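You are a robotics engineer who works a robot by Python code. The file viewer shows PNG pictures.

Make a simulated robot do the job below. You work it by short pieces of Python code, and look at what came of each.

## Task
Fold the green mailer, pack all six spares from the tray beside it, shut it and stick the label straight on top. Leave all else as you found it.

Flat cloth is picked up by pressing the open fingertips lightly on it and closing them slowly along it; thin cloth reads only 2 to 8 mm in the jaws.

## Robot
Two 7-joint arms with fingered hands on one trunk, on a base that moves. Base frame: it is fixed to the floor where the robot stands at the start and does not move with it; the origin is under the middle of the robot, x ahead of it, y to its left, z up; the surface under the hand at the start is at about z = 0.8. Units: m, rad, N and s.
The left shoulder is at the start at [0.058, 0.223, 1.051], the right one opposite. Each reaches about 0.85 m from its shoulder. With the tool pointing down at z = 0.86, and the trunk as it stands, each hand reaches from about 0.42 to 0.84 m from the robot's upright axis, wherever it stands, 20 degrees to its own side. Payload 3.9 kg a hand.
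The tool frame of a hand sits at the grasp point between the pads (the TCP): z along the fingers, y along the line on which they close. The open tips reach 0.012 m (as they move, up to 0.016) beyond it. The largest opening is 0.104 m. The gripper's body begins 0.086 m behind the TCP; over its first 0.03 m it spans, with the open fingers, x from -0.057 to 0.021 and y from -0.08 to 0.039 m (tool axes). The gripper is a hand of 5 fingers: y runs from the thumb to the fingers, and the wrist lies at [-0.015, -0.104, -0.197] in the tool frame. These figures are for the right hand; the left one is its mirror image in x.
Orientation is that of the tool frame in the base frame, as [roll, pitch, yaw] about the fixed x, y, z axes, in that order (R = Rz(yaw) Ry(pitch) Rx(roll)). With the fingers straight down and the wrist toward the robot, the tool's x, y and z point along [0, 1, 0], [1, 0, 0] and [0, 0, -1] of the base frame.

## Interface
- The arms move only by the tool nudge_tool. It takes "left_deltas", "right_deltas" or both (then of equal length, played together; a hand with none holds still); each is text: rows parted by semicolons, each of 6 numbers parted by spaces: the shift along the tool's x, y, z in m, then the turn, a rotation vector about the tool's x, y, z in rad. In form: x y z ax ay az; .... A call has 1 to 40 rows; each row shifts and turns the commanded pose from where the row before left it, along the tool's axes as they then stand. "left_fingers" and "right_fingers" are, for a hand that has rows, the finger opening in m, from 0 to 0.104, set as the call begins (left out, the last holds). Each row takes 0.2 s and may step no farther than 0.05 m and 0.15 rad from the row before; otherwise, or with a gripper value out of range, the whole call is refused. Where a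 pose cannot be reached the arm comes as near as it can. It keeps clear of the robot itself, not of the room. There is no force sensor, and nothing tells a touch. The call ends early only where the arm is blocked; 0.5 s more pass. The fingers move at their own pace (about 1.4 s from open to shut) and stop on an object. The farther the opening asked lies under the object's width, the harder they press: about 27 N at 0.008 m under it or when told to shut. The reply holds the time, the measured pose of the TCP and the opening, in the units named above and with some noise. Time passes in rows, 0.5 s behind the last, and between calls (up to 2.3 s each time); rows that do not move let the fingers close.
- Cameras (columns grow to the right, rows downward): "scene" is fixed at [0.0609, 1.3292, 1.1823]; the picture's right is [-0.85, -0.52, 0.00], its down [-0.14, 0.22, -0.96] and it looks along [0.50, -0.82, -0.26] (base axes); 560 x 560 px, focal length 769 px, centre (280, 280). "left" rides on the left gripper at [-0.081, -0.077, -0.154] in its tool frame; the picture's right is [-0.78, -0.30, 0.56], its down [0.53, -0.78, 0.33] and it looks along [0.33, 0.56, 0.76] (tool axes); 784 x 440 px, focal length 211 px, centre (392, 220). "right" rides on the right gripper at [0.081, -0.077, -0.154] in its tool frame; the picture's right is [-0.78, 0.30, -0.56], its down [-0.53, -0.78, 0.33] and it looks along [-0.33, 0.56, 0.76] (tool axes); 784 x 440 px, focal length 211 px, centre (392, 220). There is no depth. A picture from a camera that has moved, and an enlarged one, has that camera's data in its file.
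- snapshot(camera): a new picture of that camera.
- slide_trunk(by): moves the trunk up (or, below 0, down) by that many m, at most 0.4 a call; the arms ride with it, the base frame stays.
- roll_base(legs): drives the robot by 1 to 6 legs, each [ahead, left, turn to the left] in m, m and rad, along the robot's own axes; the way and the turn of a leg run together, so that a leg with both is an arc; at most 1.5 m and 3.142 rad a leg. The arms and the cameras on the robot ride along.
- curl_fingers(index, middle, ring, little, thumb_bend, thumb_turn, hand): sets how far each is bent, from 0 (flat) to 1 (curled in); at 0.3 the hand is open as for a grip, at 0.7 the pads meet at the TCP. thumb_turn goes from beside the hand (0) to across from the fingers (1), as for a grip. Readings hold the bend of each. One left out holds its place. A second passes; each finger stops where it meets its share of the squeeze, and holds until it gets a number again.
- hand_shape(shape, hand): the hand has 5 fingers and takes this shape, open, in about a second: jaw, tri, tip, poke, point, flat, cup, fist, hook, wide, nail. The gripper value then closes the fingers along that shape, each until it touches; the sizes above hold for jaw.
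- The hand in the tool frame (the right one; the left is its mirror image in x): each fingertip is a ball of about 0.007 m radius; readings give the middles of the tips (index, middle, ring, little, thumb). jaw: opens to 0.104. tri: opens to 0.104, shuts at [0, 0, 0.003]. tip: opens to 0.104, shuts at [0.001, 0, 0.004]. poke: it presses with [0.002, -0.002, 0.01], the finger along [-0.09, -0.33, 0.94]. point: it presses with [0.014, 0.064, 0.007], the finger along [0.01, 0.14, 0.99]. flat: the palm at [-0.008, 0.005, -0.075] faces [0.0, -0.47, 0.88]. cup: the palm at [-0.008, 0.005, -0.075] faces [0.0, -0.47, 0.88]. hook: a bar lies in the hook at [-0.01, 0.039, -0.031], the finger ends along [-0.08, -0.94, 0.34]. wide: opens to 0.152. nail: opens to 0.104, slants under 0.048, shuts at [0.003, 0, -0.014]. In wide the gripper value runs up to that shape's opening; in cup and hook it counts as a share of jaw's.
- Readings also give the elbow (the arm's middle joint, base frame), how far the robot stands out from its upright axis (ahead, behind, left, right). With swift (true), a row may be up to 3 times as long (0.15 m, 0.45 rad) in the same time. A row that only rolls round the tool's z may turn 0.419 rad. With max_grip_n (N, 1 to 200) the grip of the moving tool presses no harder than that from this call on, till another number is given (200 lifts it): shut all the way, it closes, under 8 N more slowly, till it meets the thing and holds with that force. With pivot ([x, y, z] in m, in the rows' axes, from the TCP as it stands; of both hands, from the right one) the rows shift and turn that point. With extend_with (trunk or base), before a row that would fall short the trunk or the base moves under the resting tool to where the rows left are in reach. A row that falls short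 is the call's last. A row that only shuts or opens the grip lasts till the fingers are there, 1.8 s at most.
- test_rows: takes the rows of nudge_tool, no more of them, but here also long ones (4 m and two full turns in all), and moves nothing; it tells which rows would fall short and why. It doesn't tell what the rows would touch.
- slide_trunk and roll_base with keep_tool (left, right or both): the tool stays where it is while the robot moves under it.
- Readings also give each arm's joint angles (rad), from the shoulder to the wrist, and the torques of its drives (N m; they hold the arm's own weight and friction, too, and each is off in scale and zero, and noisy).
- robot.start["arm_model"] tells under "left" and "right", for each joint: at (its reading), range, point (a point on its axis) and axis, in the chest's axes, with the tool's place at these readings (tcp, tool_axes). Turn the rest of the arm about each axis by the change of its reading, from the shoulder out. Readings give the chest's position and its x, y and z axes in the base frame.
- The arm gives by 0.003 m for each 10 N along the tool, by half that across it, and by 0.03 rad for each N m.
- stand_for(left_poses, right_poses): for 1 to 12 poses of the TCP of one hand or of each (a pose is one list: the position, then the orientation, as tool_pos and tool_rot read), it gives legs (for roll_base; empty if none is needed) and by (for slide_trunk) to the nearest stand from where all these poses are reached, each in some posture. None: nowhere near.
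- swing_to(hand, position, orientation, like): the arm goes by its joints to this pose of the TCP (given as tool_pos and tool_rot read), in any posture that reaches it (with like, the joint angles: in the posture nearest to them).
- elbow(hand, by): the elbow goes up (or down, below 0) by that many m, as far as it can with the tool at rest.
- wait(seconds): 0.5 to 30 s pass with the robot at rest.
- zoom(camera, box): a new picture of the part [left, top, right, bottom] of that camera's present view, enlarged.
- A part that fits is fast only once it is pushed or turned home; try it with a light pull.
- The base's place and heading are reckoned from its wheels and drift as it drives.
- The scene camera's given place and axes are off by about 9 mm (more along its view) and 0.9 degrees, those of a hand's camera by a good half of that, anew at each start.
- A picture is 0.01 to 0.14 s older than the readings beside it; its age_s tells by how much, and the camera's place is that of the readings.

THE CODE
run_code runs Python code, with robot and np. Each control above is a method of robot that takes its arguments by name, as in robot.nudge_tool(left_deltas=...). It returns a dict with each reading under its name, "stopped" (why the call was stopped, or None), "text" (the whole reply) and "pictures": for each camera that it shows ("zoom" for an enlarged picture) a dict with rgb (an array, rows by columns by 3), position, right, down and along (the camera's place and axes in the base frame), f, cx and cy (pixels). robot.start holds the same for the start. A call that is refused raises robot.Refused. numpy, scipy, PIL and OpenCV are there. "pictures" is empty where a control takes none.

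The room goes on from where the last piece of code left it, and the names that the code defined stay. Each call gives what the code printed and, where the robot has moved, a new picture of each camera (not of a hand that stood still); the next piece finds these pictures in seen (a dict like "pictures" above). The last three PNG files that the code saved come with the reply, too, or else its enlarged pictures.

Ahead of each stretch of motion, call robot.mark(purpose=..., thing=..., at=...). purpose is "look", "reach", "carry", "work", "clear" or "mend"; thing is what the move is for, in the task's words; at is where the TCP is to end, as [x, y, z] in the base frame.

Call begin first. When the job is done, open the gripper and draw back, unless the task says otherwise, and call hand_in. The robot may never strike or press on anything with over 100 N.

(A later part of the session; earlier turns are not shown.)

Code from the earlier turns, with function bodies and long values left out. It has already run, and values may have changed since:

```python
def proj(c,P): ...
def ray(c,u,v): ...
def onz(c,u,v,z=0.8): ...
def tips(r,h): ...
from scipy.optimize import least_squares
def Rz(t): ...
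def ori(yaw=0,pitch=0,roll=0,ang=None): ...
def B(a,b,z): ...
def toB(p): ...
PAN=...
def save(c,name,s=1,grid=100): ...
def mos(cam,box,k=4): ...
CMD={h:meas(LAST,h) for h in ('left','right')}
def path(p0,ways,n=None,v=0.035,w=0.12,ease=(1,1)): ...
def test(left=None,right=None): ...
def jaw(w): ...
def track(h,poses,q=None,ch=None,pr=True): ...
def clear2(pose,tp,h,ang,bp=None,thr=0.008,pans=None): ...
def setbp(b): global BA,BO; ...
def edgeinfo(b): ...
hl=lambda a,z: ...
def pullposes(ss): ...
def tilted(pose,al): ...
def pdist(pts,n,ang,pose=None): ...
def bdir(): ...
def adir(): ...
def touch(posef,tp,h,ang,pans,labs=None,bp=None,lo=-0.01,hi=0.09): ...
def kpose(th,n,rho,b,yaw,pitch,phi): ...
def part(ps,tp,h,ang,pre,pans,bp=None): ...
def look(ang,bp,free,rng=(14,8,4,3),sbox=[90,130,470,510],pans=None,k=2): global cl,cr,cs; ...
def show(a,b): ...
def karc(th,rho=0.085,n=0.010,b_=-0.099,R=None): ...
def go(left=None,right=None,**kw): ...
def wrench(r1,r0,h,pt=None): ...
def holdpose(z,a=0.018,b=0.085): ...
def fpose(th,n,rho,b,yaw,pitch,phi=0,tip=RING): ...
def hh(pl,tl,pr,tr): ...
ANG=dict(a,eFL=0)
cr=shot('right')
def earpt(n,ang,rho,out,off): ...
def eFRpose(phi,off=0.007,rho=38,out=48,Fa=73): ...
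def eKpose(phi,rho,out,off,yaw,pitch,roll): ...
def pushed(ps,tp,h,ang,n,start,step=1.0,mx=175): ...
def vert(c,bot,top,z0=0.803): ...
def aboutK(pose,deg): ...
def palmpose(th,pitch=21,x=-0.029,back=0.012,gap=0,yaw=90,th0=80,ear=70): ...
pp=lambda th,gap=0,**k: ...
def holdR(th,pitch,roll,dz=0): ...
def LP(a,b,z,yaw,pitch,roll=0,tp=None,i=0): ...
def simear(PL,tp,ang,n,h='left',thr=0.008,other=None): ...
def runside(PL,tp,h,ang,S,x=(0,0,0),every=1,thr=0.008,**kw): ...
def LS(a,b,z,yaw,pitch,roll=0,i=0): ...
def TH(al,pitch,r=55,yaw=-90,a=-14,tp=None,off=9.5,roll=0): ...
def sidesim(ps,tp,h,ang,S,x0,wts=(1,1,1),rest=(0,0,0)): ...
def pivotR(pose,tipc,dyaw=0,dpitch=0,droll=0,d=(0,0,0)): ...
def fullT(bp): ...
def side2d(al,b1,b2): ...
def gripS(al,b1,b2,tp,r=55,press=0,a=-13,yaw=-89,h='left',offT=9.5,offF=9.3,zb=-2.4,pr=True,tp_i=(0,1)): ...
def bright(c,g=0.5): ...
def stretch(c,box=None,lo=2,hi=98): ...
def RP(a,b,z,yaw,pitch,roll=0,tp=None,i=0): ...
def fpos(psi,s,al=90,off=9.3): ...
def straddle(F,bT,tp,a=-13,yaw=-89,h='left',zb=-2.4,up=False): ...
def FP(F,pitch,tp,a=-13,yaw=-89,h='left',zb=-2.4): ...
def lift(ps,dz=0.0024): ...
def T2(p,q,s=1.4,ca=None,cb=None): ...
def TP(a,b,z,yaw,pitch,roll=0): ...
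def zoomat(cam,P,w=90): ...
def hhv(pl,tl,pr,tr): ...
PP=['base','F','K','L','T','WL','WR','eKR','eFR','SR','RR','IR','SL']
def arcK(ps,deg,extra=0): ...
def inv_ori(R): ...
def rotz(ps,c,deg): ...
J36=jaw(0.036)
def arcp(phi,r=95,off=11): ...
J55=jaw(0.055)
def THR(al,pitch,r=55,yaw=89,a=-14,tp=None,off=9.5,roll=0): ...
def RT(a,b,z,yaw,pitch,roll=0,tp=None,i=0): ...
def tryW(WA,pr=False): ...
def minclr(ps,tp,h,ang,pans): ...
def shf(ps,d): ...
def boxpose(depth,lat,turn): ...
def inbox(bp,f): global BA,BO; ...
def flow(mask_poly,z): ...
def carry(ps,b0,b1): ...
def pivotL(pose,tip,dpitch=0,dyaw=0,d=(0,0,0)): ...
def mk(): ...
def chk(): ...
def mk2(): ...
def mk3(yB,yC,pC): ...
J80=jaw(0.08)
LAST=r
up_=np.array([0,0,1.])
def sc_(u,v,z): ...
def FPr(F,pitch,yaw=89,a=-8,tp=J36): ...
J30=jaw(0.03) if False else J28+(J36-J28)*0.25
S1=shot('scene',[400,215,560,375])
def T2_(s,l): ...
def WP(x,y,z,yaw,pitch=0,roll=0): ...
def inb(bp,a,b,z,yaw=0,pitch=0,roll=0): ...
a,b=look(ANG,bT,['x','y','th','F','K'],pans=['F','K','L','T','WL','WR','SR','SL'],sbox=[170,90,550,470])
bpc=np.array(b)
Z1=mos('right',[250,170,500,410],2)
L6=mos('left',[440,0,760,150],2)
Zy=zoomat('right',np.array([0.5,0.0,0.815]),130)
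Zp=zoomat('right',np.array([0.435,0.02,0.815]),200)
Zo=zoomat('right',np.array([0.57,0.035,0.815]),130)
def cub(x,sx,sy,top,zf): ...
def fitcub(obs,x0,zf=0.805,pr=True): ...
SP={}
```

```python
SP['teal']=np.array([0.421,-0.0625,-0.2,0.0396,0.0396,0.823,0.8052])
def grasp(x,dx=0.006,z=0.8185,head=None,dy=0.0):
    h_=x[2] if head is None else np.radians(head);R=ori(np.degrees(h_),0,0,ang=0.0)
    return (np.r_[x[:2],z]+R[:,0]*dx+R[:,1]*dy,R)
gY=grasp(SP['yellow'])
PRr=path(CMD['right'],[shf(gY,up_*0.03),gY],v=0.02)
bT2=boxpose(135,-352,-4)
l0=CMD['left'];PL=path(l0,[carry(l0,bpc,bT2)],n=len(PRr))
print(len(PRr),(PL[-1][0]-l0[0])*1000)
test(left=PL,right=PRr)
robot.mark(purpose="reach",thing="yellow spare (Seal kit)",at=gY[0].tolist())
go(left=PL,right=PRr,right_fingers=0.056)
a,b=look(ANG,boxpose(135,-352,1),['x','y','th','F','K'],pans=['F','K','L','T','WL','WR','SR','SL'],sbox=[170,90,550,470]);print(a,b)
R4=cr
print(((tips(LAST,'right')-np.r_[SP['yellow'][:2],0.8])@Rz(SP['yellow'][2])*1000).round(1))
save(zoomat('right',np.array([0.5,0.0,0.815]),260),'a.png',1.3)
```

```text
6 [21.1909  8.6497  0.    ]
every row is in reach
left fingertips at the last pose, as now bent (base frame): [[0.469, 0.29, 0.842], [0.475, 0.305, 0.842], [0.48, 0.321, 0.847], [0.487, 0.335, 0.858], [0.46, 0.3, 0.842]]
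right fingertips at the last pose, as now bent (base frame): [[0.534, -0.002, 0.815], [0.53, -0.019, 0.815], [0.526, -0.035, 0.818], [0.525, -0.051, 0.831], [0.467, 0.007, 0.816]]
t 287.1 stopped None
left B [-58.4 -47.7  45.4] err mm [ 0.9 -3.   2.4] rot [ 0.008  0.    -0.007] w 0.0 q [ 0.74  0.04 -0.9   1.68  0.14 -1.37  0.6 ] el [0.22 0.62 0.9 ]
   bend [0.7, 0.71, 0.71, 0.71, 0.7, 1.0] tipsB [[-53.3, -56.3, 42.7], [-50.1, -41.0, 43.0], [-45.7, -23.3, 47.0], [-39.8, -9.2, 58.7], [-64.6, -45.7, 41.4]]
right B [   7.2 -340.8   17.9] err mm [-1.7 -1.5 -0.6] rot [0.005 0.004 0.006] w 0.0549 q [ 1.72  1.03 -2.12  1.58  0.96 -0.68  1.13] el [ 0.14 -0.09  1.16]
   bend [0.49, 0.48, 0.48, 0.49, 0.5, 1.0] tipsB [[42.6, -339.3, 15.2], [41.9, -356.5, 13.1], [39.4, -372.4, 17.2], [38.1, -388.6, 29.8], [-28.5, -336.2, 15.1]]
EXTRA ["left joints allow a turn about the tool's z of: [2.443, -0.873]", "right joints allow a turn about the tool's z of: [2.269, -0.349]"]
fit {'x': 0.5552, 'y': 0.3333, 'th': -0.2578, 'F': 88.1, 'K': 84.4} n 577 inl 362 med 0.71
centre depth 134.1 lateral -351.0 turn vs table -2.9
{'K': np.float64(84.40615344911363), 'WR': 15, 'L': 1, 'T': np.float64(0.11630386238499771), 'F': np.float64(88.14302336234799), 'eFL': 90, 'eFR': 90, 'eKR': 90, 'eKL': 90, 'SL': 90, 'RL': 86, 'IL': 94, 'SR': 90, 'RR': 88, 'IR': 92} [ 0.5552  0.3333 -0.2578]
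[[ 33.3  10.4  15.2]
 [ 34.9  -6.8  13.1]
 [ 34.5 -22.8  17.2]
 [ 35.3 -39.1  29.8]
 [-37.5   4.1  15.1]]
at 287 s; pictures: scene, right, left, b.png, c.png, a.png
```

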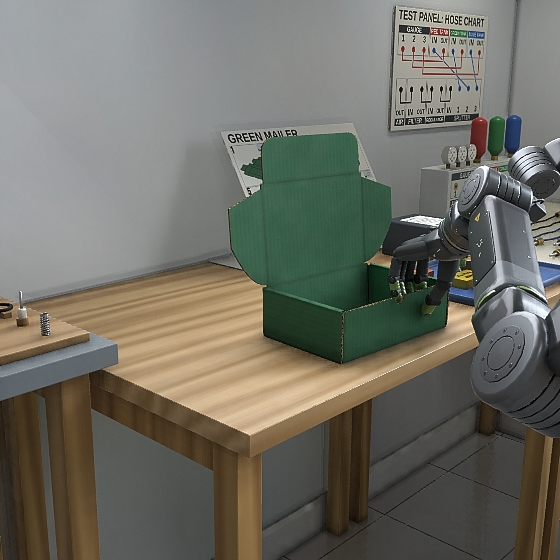

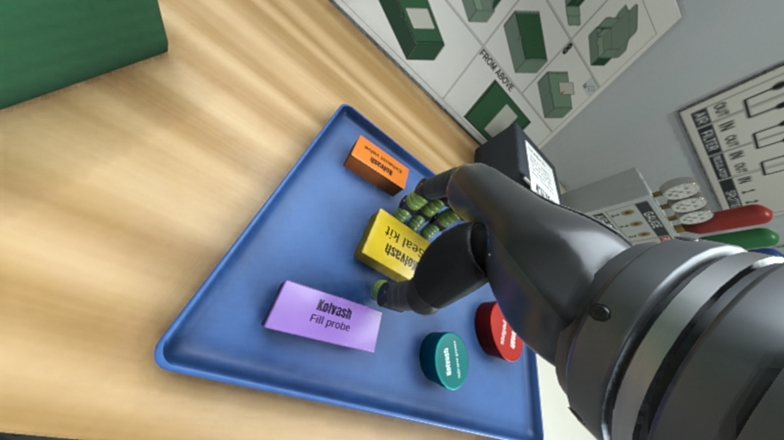

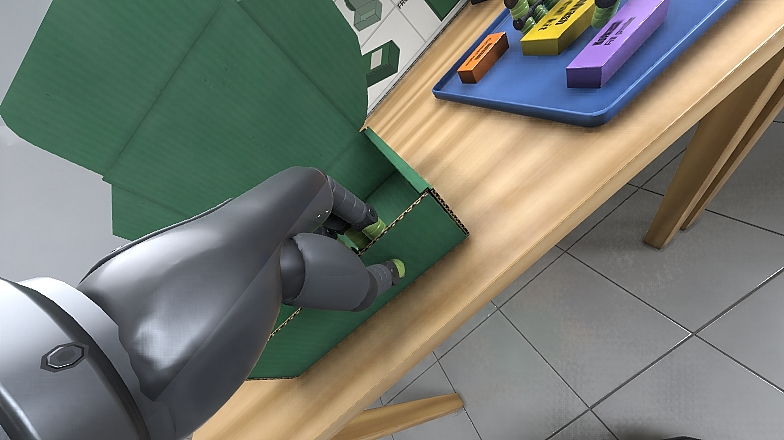

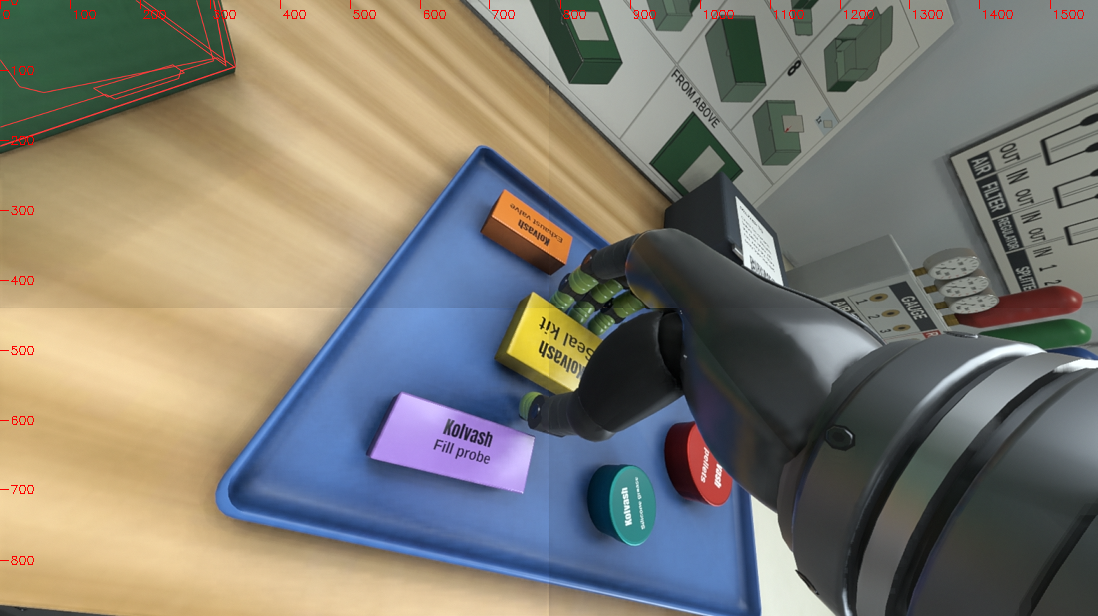

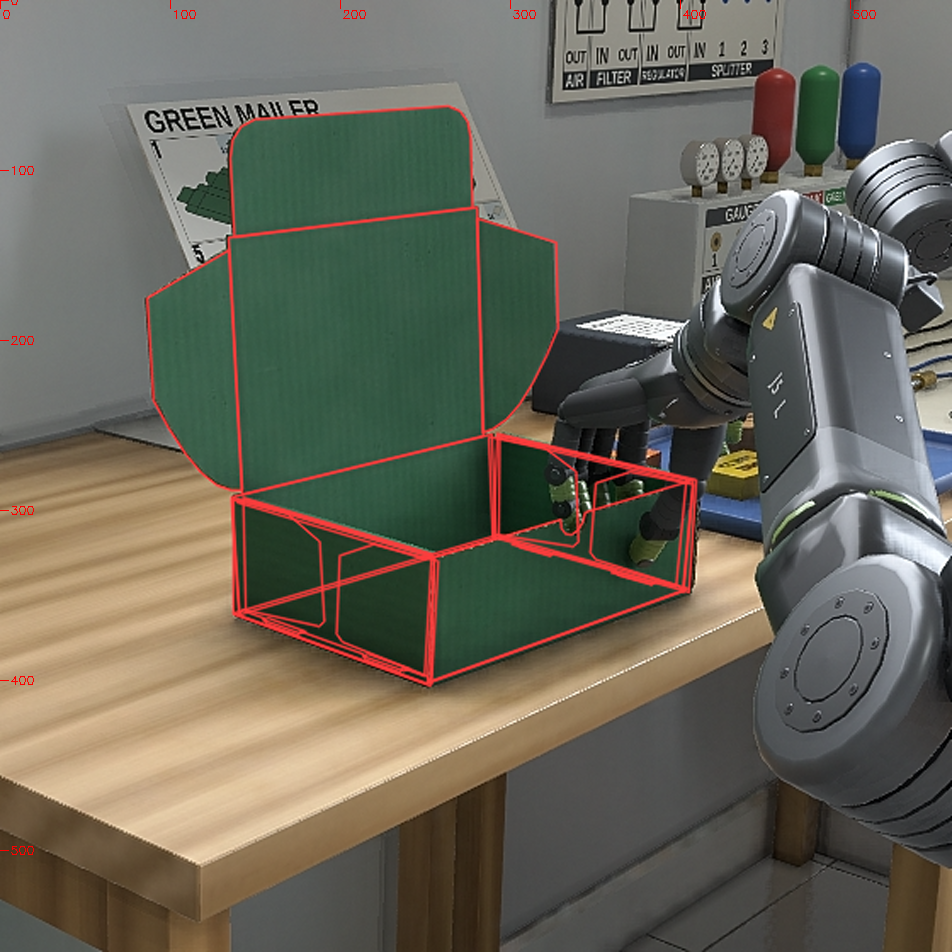

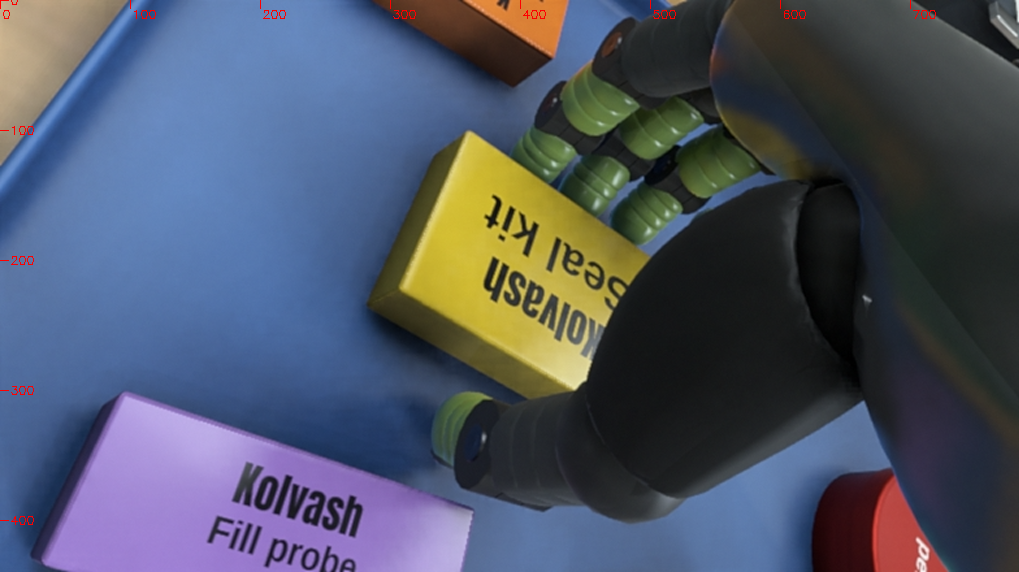

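```python
bpc=np.array(b);setbp(bpc);ANG.update(K=84.4,F=88)
Zr=zoomat('right',np.array([0.445,-0.12,0.815]),160);save(Zr,'a.png',1.3)
Zl=zoomat('right',np.array([0.66,-0.16,0.87]),200);save(bright(Zl,0.7),'b.png',1.3)
Sl=zoomat('scene',np.array([0.66,-0.16,0.87]),100);save(bright(Sl,0.7),'c.png',1.6)
```

```text
at 287 s; pictures: a.png, b.png, c.png
```

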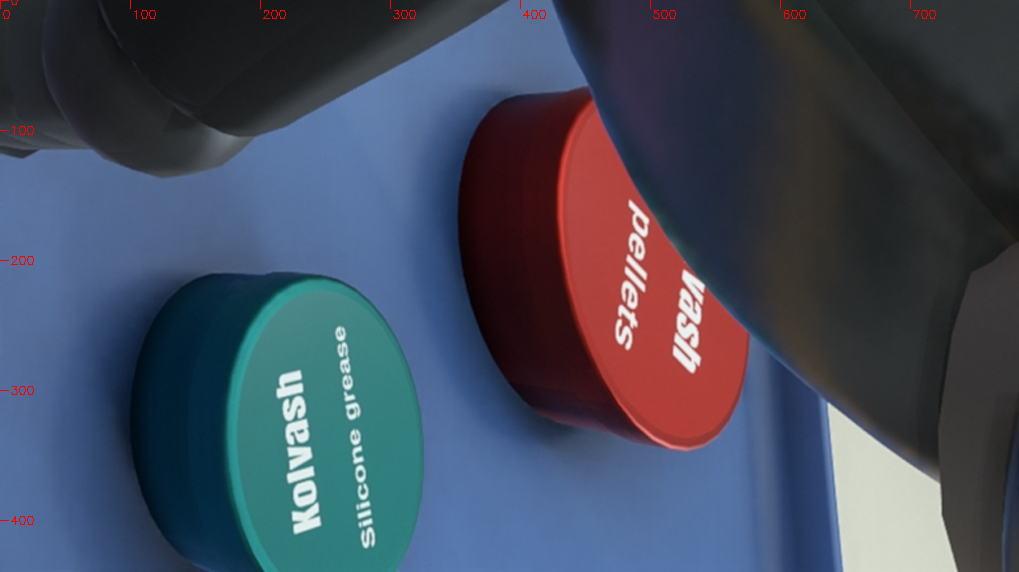

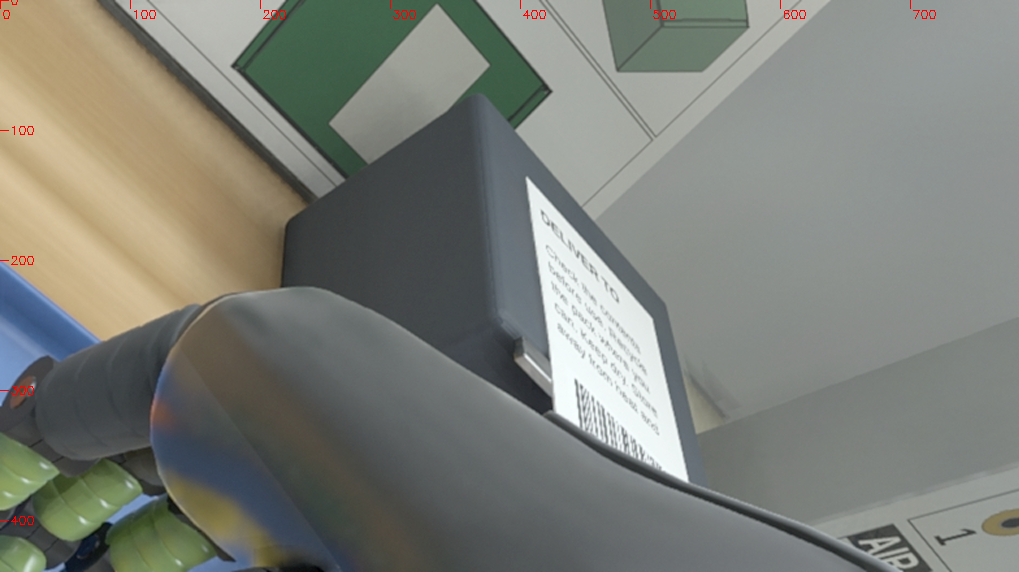

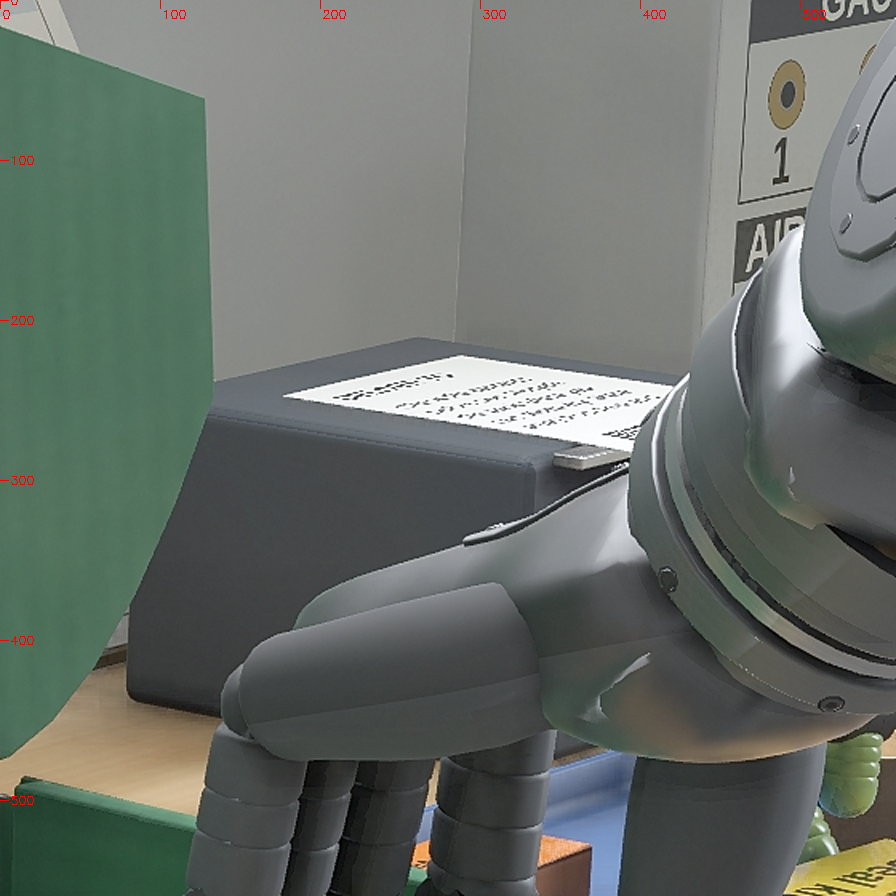

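```python
for z_ in (0.822,0.824,0.826):
    P_=np.array([onz(Zr,u/1.3,v/1.3,z_) for u,v in [(595,97),(566,150),(557,215),(570,300),(610,385),(650,435),(685,449),(725,425),(748,350)]])
    s_=least_squares(lambda x:np.linalg.norm(P_[:,:2]-x[:2],axis=1)-x[2],[0.45,-0.15,0.03]);print(z_,s_.x.round(4),onz(S1,731/1.8,295/1.8,z_))
def LI(a,b,z,yaw=0,pitch=0,roll=-50,tp=J30): return LP(a,b,z,yaw,pitch,roll,tp,0)
l0=CMD['left'];print(toB(l0[0])*1000,inv_ori(l0[1]))
wait=LI(100,205,172)
WLl=[shf(l0,up_*0.05),TP(-70,40,120,-5,6,-15),TP(-10,175,160,0,2,-38),wait]
PL=path(l0,WLl,v=0.04,w=0.13)
plc=inb(bpc,0,72,17.0)
WRr=[shf(gY,up_*0.035),WP(0.505,0.06,0.925,-14),inb(bpc,-4,-90,128),inb(bpc,-2,45,118),inb(bpc,0,72,80),inb(bpc,0,72,30)]
PRr=path(gY,WRr,v=0.04);print(len(PL),len(PRr))
PL+=[PL[-1]]*(len(PRr)-len(PL))
J44=J36+(J55-J36)*8/19
for pl_,pr_ in zip(PL,PRr): print((toB(pl_[0])*1000).round(0),clear2(pl_,J30,'left',ANG,thr=0.01,pans=PP),'|',(toB(pr_[0])*1000).round(0),clear2(pr_,J44,'right',ANG,thr=0.012,pans=PP),hh(pl_,J30,pr_,J44))
test(left=PL,right=PRr);track('left',PL);track('right',PRr)
```

```text
0.822 [ 0.4532 -0.1536  0.0291] [ 0.4537 -0.1574  0.822 ]
0.824 [ 0.453  -0.1502  0.0287] [ 0.4515 -0.1489  0.824 ]
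0.826 [ 0.4528 -0.1468  0.0283] [ 0.4493 -0.1405  0.826 ]
[-79.6129 -54.817   43.    ] [-13.  10.   0.]
12 16
[-80. -55.  64.] ['F:index3+ 9.7'] | [  33. -335.   36.] ['tray:middle3 6.6', 'spares:middle3 -3.4'] camera-camera 149
[-80. -55.  93.] [] | [  33. -333.   67.] [] camera-camera 147
[-78. -32. 106.] [] | [  28. -310.  105.] [] camera-camera 143
[-74.  15. 115.] [] | [  21. -279.  125.] [] camera-camera 151
[-67.  55. 124.] [] | [  16. -247.  126.] [] camera-camera 159
[-57.  94. 136.] [] | [  10. -210.  127.] [] camera-camera 168
[-43. 132. 147.] [] | [   5. -170.  128.] [] camera-camera 177
[-24. 163. 156.] [] | [  -0. -130.  128.] [] camera-camera 180
[  1. 181. 162.] [] | [ -4. -90. 128.] [] camera-camera 174
[ 35. 197. 167.] [] | [ -6. -50. 127.] [] camera-camera 168
[ 64. 208. 169.] [] | [ -5.  -9. 125.] [] camera-camera 158
[ 78. 212. 170.] [] | [ -3.  28. 121.] [] camera-camera 139
[ 78. 212. 170.] [] | [ -1.  58. 109.] [] camera-camera 117
[ 78. 212. 170.] [] | [ 0. 72. 73.] [] thumb3-palm 113
[ 78. 212. 170.] [] | [ 0. 72. 44.] [] thumb2-camera 110
[ 78. 212. 170.] [] | [ 0. 72. 30.] [] thumb2-camera 108
every row is in reach
left fingertips at the last pose, as now bent (base frame): [[0.691, 0.507, 0.974], [0.691, 0.519, 0.963], [0.693, 0.533, 0.952], [0.7, 0.55, 0.948], [0.679, 0.515, 0.972]]
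right fingertips at the last pose, as now bent (base frame): [[0.608, 0.398, 0.828], [0.605, 0.382, 0.827], [0.6, 0.366, 0.83], [0.597, 0.35, 0.843], [0.538, 0.411, 0.828]]
left ik err 0.0000 margin 0.40 q [ 1.34  0.26 -0.44  0.43  1.43 -1.18 -0.1 ] elbow [0.32 0.69 1.07] wrist [0.62 0.7  1.09]
right ik err 0.0000 margin 0.47 q [ 1.39  0.07 -1.58  1.14  0.72 -1.31  1.41] elbow [0.3  0.17 1.07] wrist [0.47 0.41 1.03]
at 287 s; pictures: scene
```

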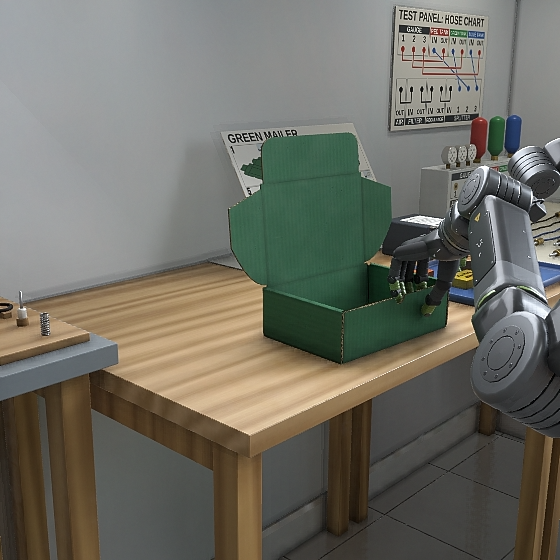

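```python
SP['red']=np.array([0.453,-0.151,-0.3,0.0576,0.0576,0.8236,0.8052])
robot.mark(purpose="reach",thing="yellow spare (Seal kit)",at=gY[0].tolist())
go(left=[l0],right=[gY],left_fingers=0.03,right_fingers=0.0,max_grip_n=12)
print(LAST['right_gripper_width'])
assert 0.038<LAST['right_gripper_width']<0.047
wait=LI(35,215,165,roll=-46)
WLl=[shf(l0,up_*0.05),TP(-70,40,118,-5,6,-15),TP(-35,165,150,0,2,-35),wait]
PL=path(l0,WLl,v=0.04,w=0.13)
WRr=[shf(gY,up_*0.035),WP(0.505,0.06,0.91,-14),inb(bpc,-4,-90,116),inb(bpc,-2,40,108),inb(bpc,0,71,70),inb(bpc,0,72,16.3)]
PRr=path(gY,WRr,v=0.036);PL+=[PL[-1]]*(len(PRr)-len(PL))
print([c for pr_ in PRr[2:] for c in clear2(pr_,J44,'right',ANG,thr=0.008,pans=PP)],min(hhv(pl_,J30,pr_,J44) for pl_,pr_ in zip(PL,PRr)))
robot.mark(purpose="carry",thing="yellow spare (Seal kit) into the mailer",at=PRr[-1][0].tolist())
go(left=PL,right=PRr)
```

```text
t 288.6 stopped None
left B [-78.2 -57.7  45.1] err mm [ 1.4 -2.9  2.1] rot [ 0.008  0.    -0.007] w 0.0302 q [ 0.74  0.04 -0.91  1.68  0.14 -1.37  0.6 ] el [0.22 0.62 0.9 ]
   bend [0.58, 0.59, 0.59, 0.59, 0.58, 1.0] tipsB [[-57.9, -68.2, 44.5], [-55.3, -50.8, 44.3], [-51.0, -36.0, 48.4], [-47.5, -21.3, 61.8], [-100.4, -53.0, 37.9]]
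right B [  31.8 -337.1   17.9] err mm [-1.6 -1.7 -0.6] rot [0.005 0.004 0.006] w 0.0397 q [ 1.72  1.03 -2.12  1.58  0.96 -0.68  1.13] el [ 0.14 -0.09  1.15]
   bend [0.55, 0.55, 0.56, 0.59, 0.55, 1.0] tipsB [[58.3, -330.6, 13.3], [59.1, -347.6, 13.0], [58.0, -363.6, 17.3], [56.2, -380.4, 29.3], [4.3, -336.5, 15.2]]
EXTRA ["left joints allow a turn about the tool's z of: [2.443, -0.873]", "right joints allow a turn about the tool's z of: [2.269, -0.349]"]
0.0397
['base:middle3+ 1.8', 'table:middle3 4.5'] 60.82028442461801
t 293.0 stopped None
left B [ 14.4 220.2 165.6] err mm [ 1.  -1.6  2.3] rot [ 0.004 -0.001  0.002] w 0.0303 q [ 1.03  0.38 -0.29  1.07  1.24 -1.31  0.2 ] el [0.28 0.74 0.99]
   bend [0.58, 0.59, 0.59, 0.59, 0.58, 1.0] tipsB [[36.1, 212.9, 166.9], [34.9, 225.1, 154.3], [36.6, 238.6, 145.9], [39.2, 258.5, 144.1], [-9.2, 217.9, 163.4]]
right B [-0.4 73.8 19.8] err mm [-0.4  1.8  3.5] rot [-0.004  0.001 -0.003] w 0.0377 q [ 1.59  0.03 -1.97  1.15  1.   -1.1   1.6 ] el [0.31 0.18 1.13]
   bend [0.55, 0.56, 0.57, 0.59, 0.55, 1.0] tipsB [[26.3, 79.9, 15.4], [25.6, 63.6, 15.7], [24.9, 46.7, 20.1], [23.3, 30.2, 31.5], [-27.8, 74.8, 16.9]]
EXTRA ["left joints allow a turn about the tool's z of: [0.698, -1.571]", "right joints allow a turn about the tool's z of: [0.873, -0.873]"]
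at 293 s; pictures: scene, right, left
```

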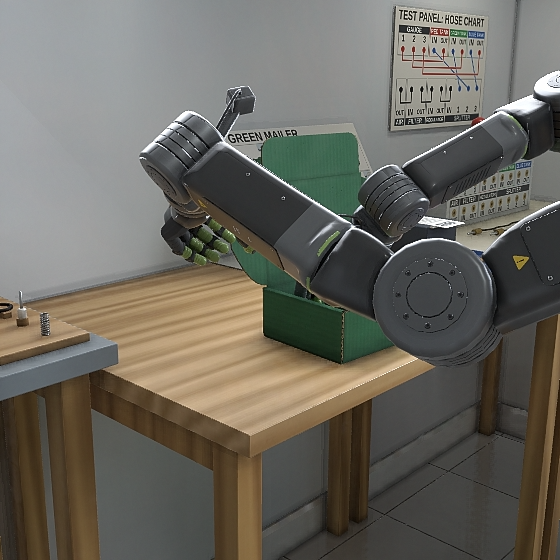

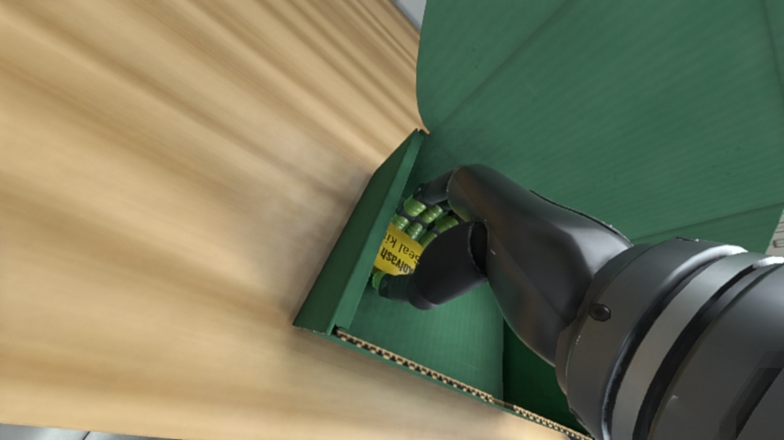

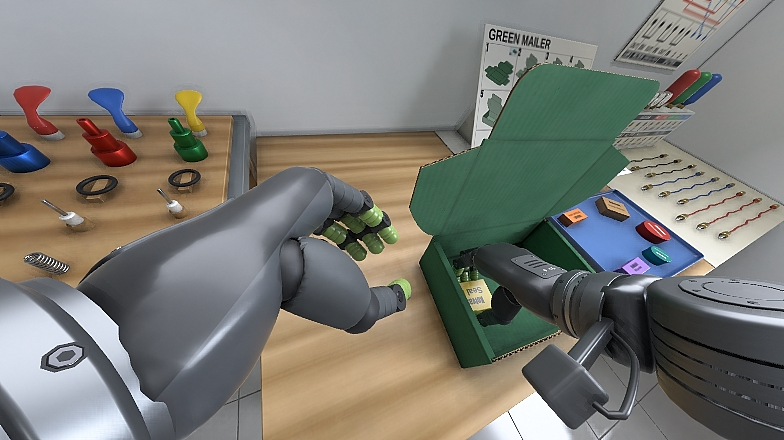

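```python
Lb_=zoomat('left',np.array([0.54,-0.115,0.815]),80);save(bright(Lb_,0.8),'a.png',1.3)
Ly=zoomat('left',B(0,0.066,0.01),110);save(bright(Ly,0.6),'b.png',1.3)
```

```text
at 293 s; pictures: a.png, b.png
```

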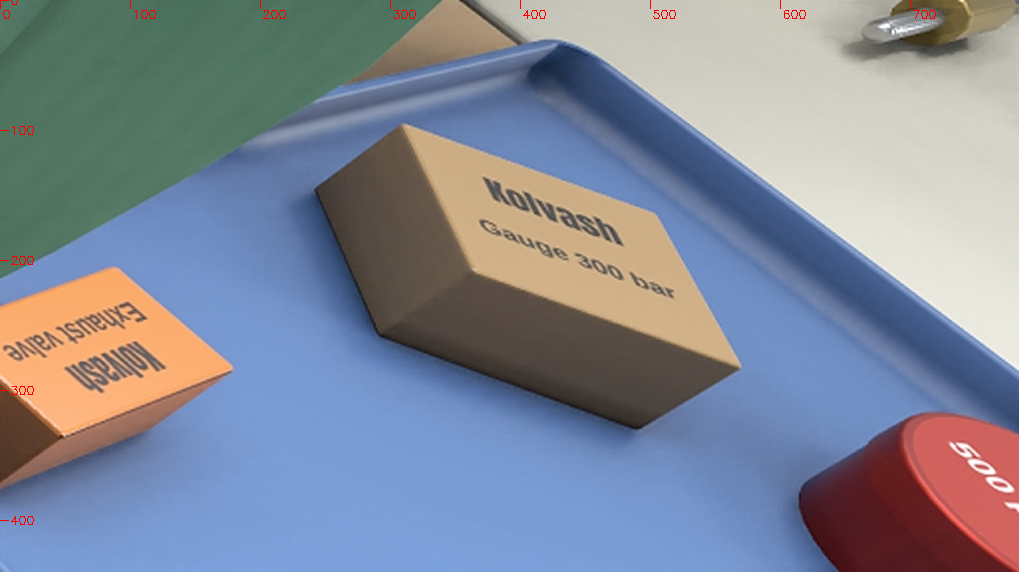

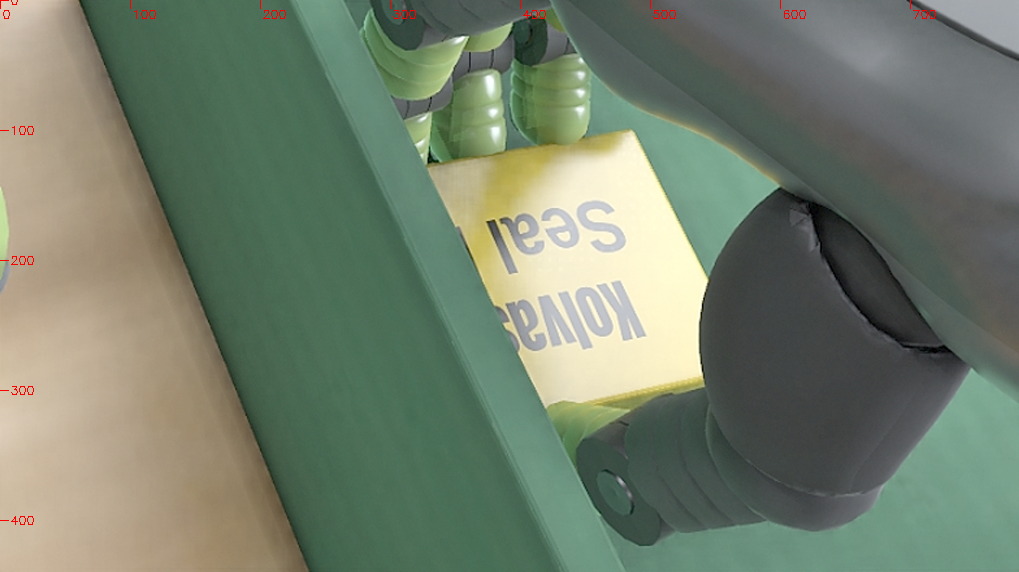

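```python
xo=SP['orange']
d_=np.mean([np.array(proj(Lb_,cub(xo,sx,sy,1,0.805))).ravel()[:2]*1.3-uv for sx,sy,uv in [(-1,-1,(233,370)),(1,-1,(115,267)),(-1,1,(60,437))]],0);print(d_)
ob=[(1,1,1,404,123),(-1,1,1,474,273),(-1,-1,1,742,366),(1,-1,1,655,212),(1,1,0,315,189),(-1,1,0,380,335),(-1,-1,0,640,429)]
ob=[(a_,b_,c_,u+d_[0],v+d_[1]) for a_,b_,c_,u,v in ob]
SP['brown']=fitcub([(Lb_,1.3,1,ob),(S1,1.8,0.7,[(1,1,1,306,263),(-1,1,1,355,289),(-1,-1,1,531,284),(1,1,0,305,320),(-1,1,0,354,355),(-1,-1,0,528,350)])],[0.54,-0.115,-0.87,0.038,0.06,0.826])
print([np.round(np.array(proj(Zy,cub(SP['brown'],sx,sy,t,0.805))).ravel()[:2]*1.3) for sx,sy,t in [(-1,1,0),(-1,1,1)]],'seen (891,145),(955,118)')
c0_=CMD['right']
robot.mark(purpose="carry",thing="yellow spare (Seal kit) into the mailer",at=(c0_[0]-up_*0.0038).tolist())
go(right=[shf(c0_,-up_*0.0038)])
```

```text
[14.1735  1.5379]
c [ 0.5414 -0.1228] head -51.3 w,l [48.3 55.4] top 0.8261 floor 0.8052 rms 0.55
[array([892., 148.]), array([958., 122.])] seen (891,145),(955,118)
t 293.6 stopped None
left B [ 14.1 220.2 165.6] err mm [ 0.7 -1.6  2.3] rot [ 0.004 -0.001  0.002] w 0.0303 q [ 1.03  0.38 -0.29  1.07  1.24 -1.31  0.2 ] el [0.28 0.74 0.99]
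   bend [0.58, 0.59, 0.59, 0.59, 0.58, 1.0] tipsB [[35.7, 212.9, 166.9], [34.6, 225.2, 154.3], [36.3, 238.6, 145.9], [38.9, 258.6, 144.1], [-9.5, 217.9, 163.4]]
right B [-1.4 73.7 17.8] err mm [-1.4  1.7  5.3] rot [-0.006  0.006 -0.001] w 0.0398 q [ 1.59  0.03 -1.97  1.14  1.   -1.1   1.6 ] el [0.31 0.18 1.13]
   bend [0.55, 0.56, 0.56, 0.59, 0.55, 1.0] tipsB [[25.4, 79.7, 13.5], [24.6, 63.4, 13.7], [23.9, 46.5, 18.0], [22.2, 29.9, 29.4], [-28.7, 74.7, 14.9]]
EXTRA ["right joints allow a turn about the tool's z of: [0.873, -0.873]"]
at 294 s; pictures: scene
```

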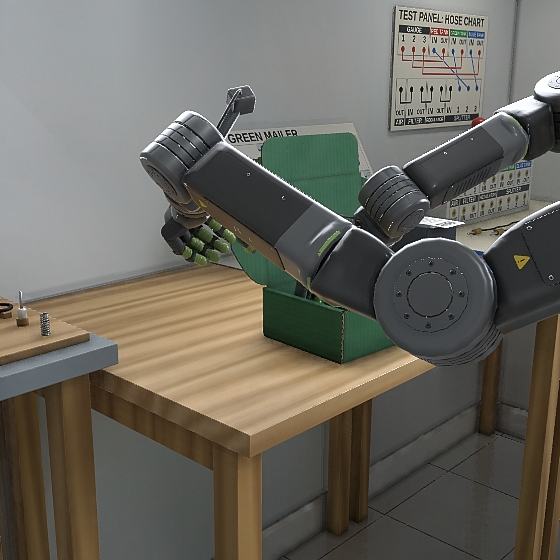

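```python
def topick(g,w,name,zc=108):
    c0=CMD['right'];a0,b0,z0=toB(c0[0])*1000
    y0=inv_ori(c0[1])[0];yg=inv_ori(g[1])[0]
    hov=shf(g,up_*0.05)
    ways=[inb(bpc,a0,b0,max(z0+30,62),y0),inb(bpc,-3,min(b0-22,max(b0-45,-62)),zc,y0),inb(bpc,-4,-125,zc+4,y0+0.25*(yg-y0))]
    if b0<-40: ways=[inb(bpc,a0,b0,max(z0+30,70),y0),inb(bpc,-3,b0-25,zc,y0),inb(bpc,-4,-150,zc+6,y0+0.25*(yg-y0))]
    mid=(0.3*ways[-1][0]+0.7*hov[0]);mid[2]=0.90
    ways+=[(mid,ori(y0+0.85*(yg-y0))),hov,g]
    P=[c0]+path(c0,ways,v=0.038)
    return P
def chk(P,w,skip=0):
    tp=jaw(w) if False else J36+(J80-J36)*(w-0.036)/0.044
    o=[c for p_ in P[skip:] for c in clear2(p_,tp,'right',ANG,thr=0.006,pans=PP) if not c.startswith(('tray','spares','table','base'))]
    print('clear',o,'hands',round(min(hhv(CMD['left'],J30,p_,tp) for p_ in P)),'rows',len(P));test(right=P)
gR=grasp(SP['red'],dx=0.003,head=-22);gR=shf(gR,np.array([0.001,0.001,0.0005]))
P=topick(gR,0.071,'red');chk(P,0.071);print(np.array([toB(p_[0])*1000 for p_ in P]).round(0))
```

```text
clear [] hands 61 rows 21
every row is in reach
right fingertips at the last pose, as now bent (base frame): [[0.481, -0.153, 0.815], [0.473, -0.168, 0.815], [0.467, -0.183, 0.819], [0.46, -0.197, 0.831], [0.428, -0.137, 0.816]]
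[[   0.   72.   12.]
 [   0.   72.   31.]
 [   0.   72.   61.]
 [  -1.   52.   95.]
 [  -3.   19.  109.]
 [  -4.  -15.  110.]
 [  -5.  -54.  111.]
 [  -5.  -93.  112.]
 [  -4. -132.  112.]
 [  -2. -169.  112.]
 [   1. -206.  111.]
 [   4. -244.  109.]
 [   8. -281.  107.]
 [  11. -318.  105.]
 [  15. -355.  102.]
 [  18. -392.   99.]
 [  22. -439.   92.]
 [  25. -478.   81.]
 [  26. -490.   64.]
 [  26. -490.   35.]
 [  26. -490.   19.]]
at 294 s; pictures: scene
```

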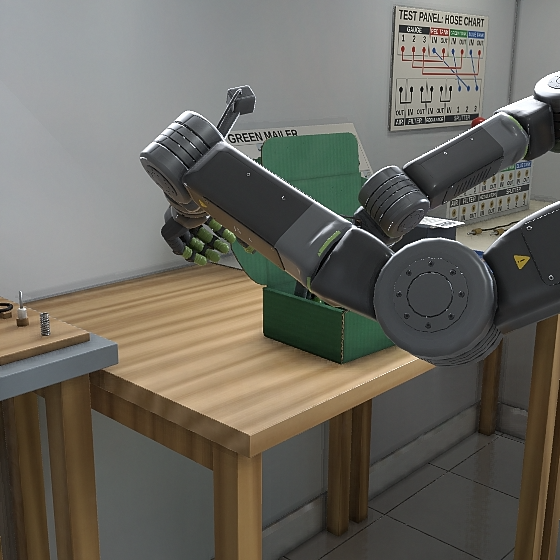

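```python
def soft(P,d=0.006):
    v=P[-2][0]-P[-1][0];v=v/np.linalg.norm(v)*d
    return P[:-1]+[shf(P[-1],v),P[-1]]
P=soft(P,0.005)
robot.mark(purpose="reach",thing="red tin in the tray",at=gR[0].tolist())
go(right=P,right_fingers=0.071)
print(((tips(LAST,'right')-np.r_[SP['red'][:2],0.8])@Rz(np.radians(-22))*1000).round(1))
save(bright(zoomat('left',B(0,0.0,0.01),220),0.6),'a.png',1.3)
R5=mos('right',None,2);save(R5,'b.png',0.7)
```

```text
t 299.5 stopped None
left B [ 15.1 218.2 167.8] err mm [ 1.8 -3.6  4.5] rot [ 0.003 -0.     0.001] w 0.0303 q [ 1.03  0.38 -0.29  1.06  1.24 -1.31  0.19] el [0.28 0.74 0.99]
   bend [0.58, 0.59, 0.59, 0.59, 0.58, 1.0] tipsB [[36.8, 210.9, 169.1], [35.6, 223.2, 156.5], [37.3, 236.6, 148.1], [39.9, 256.6, 146.4], [-8.5, 215.9, 165.6]]
right B [  25.  -491.7   20. ] err mm [-0.8 -1.5  1. ] rot [ 0.001 -0.001  0.001] w 0.071 q [ 1.71  1.26 -2.12  1.42  1.18 -0.58  0.8 ] el [ 0.08 -0.12  1.15]
   bend [0.43, 0.43, 0.43, 0.44, 0.43, 0.99] tipsB [[67.4, -491.4, 16.5], [66.3, -508.2, 15.9], [64.0, -524.6, 20.1], [62.6, -539.2, 33.3], [-19.5, -486.8, 16.6]]
EXTRA ["right joints allow a turn about the tool's z of: [2.094, -0.175]"]
[[ 42.1   8.4  16.5]
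 [ 43.1  -8.4  15.9]
 [ 42.9 -25.   20.1]
 [ 43.3 -39.6  33.3]
 [-44.7   2.   16.6]]
at 300 s; pictures: scene, right, a.png, b.png
```

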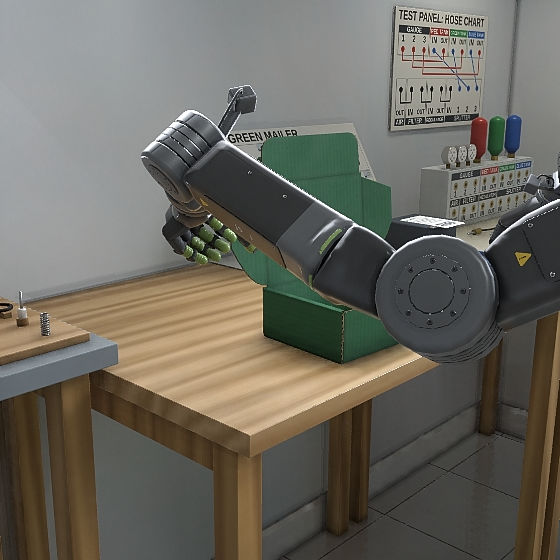

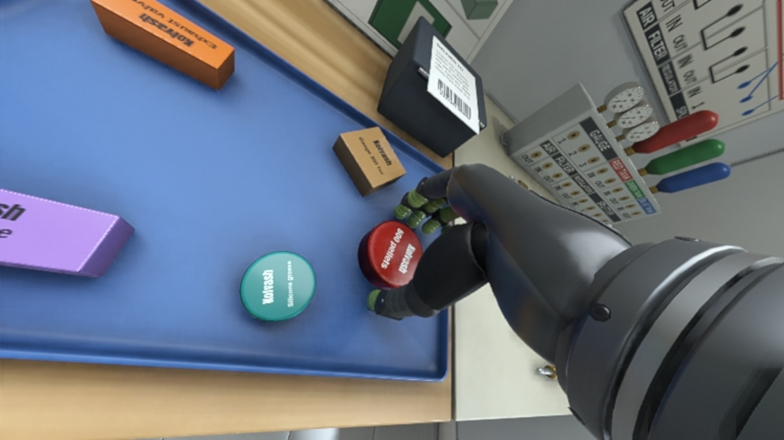

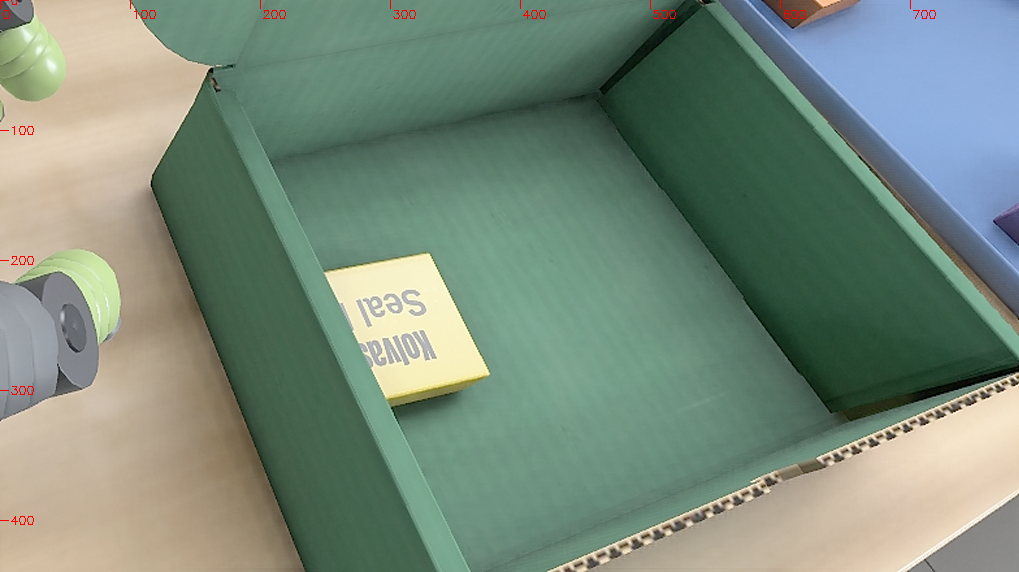

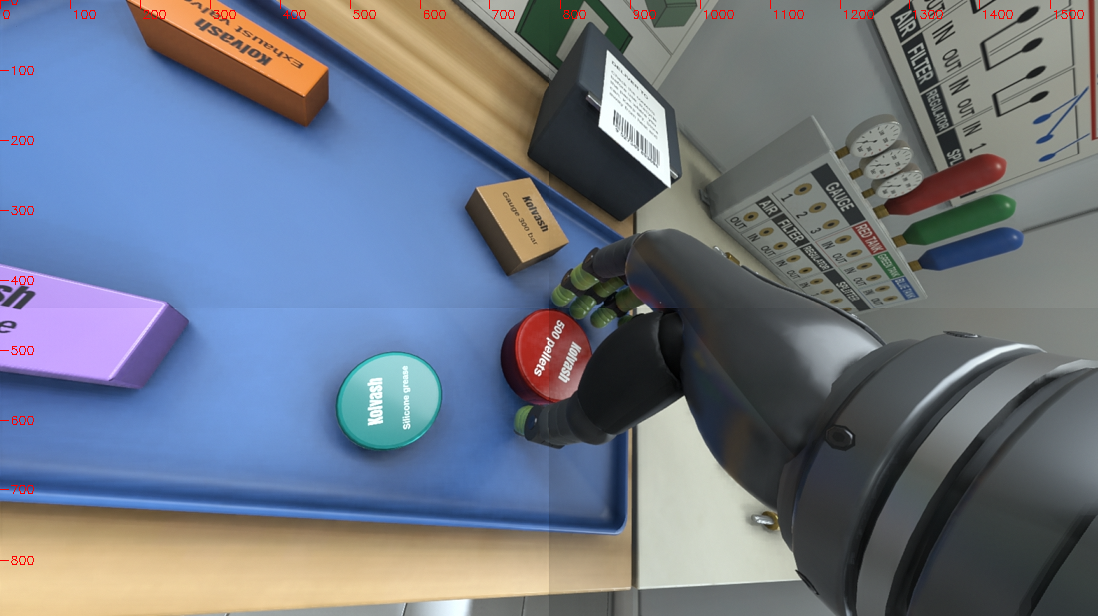

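```python
Lz=zoomat('left',B(0,0.0,0.01),220)
print([(toB(onz(Lz,u/1.3,v/1.3,0.8202))*1000).round(1) for u,v in [(430,253),(490,376)]])
Zlab=zoomat('right',np.array([0.63,-0.16,0.87]),150);save(bright(Zlab,0.7),'a.png',1.3)
Zb=zoomat('right',np.array([0.541,-0.123,0.818]),130);save(Zb,'b.png',1.3)
robot.mark(purpose="reach",thing="red tin in the tray",at=gR[0].tolist())
go(right=[gR],right_fingers=0.0)
```

```text
[array([18.4, 33.5, 20.2]), array([-26.2,  37.4,  20.2])]
t 301.3 stopped None
left B [ 15.2 218.4 167.5] err mm [ 1.8 -3.3  4.2] rot [ 0.002 -0.    -0.001] w 0.0303 q [ 1.03  0.38 -0.29  1.06  1.24 -1.31  0.19] el [0.28 0.74 0.99]
   bend [0.58, 0.59, 0.59, 0.59, 0.58, 1.0] tipsB [[36.9, 211.2, 168.8], [35.6, 223.5, 156.2], [37.3, 236.9, 147.8], [39.9, 256.9, 146.1], [-8.4, 216.0, 165.3]]
right B [  25.1 -491.3   19.7] err mm [-0.7 -1.1  0.7] rot [ 0.001 -0.001  0.001] w 0.0491 q [ 1.71  1.25 -2.11  1.41  1.17 -0.58  0.8 ] el [ 0.08 -0.12  1.15]
   bend [0.52, 0.53, 0.58, 0.45, 0.49, 1.0] tipsB [[55.5, -489.0, 16.3], [52.1, -506.3, 14.8], [45.3, -521.5, 19.8], [62.1, -537.7, 31.4], [-10.9, -486.9, 16.8]]
EXTRA ["right joints allow a turn about the tool's z of: [2.094, -0.175]"]
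at 301 s; pictures: scene, right, a.png, b.png
```

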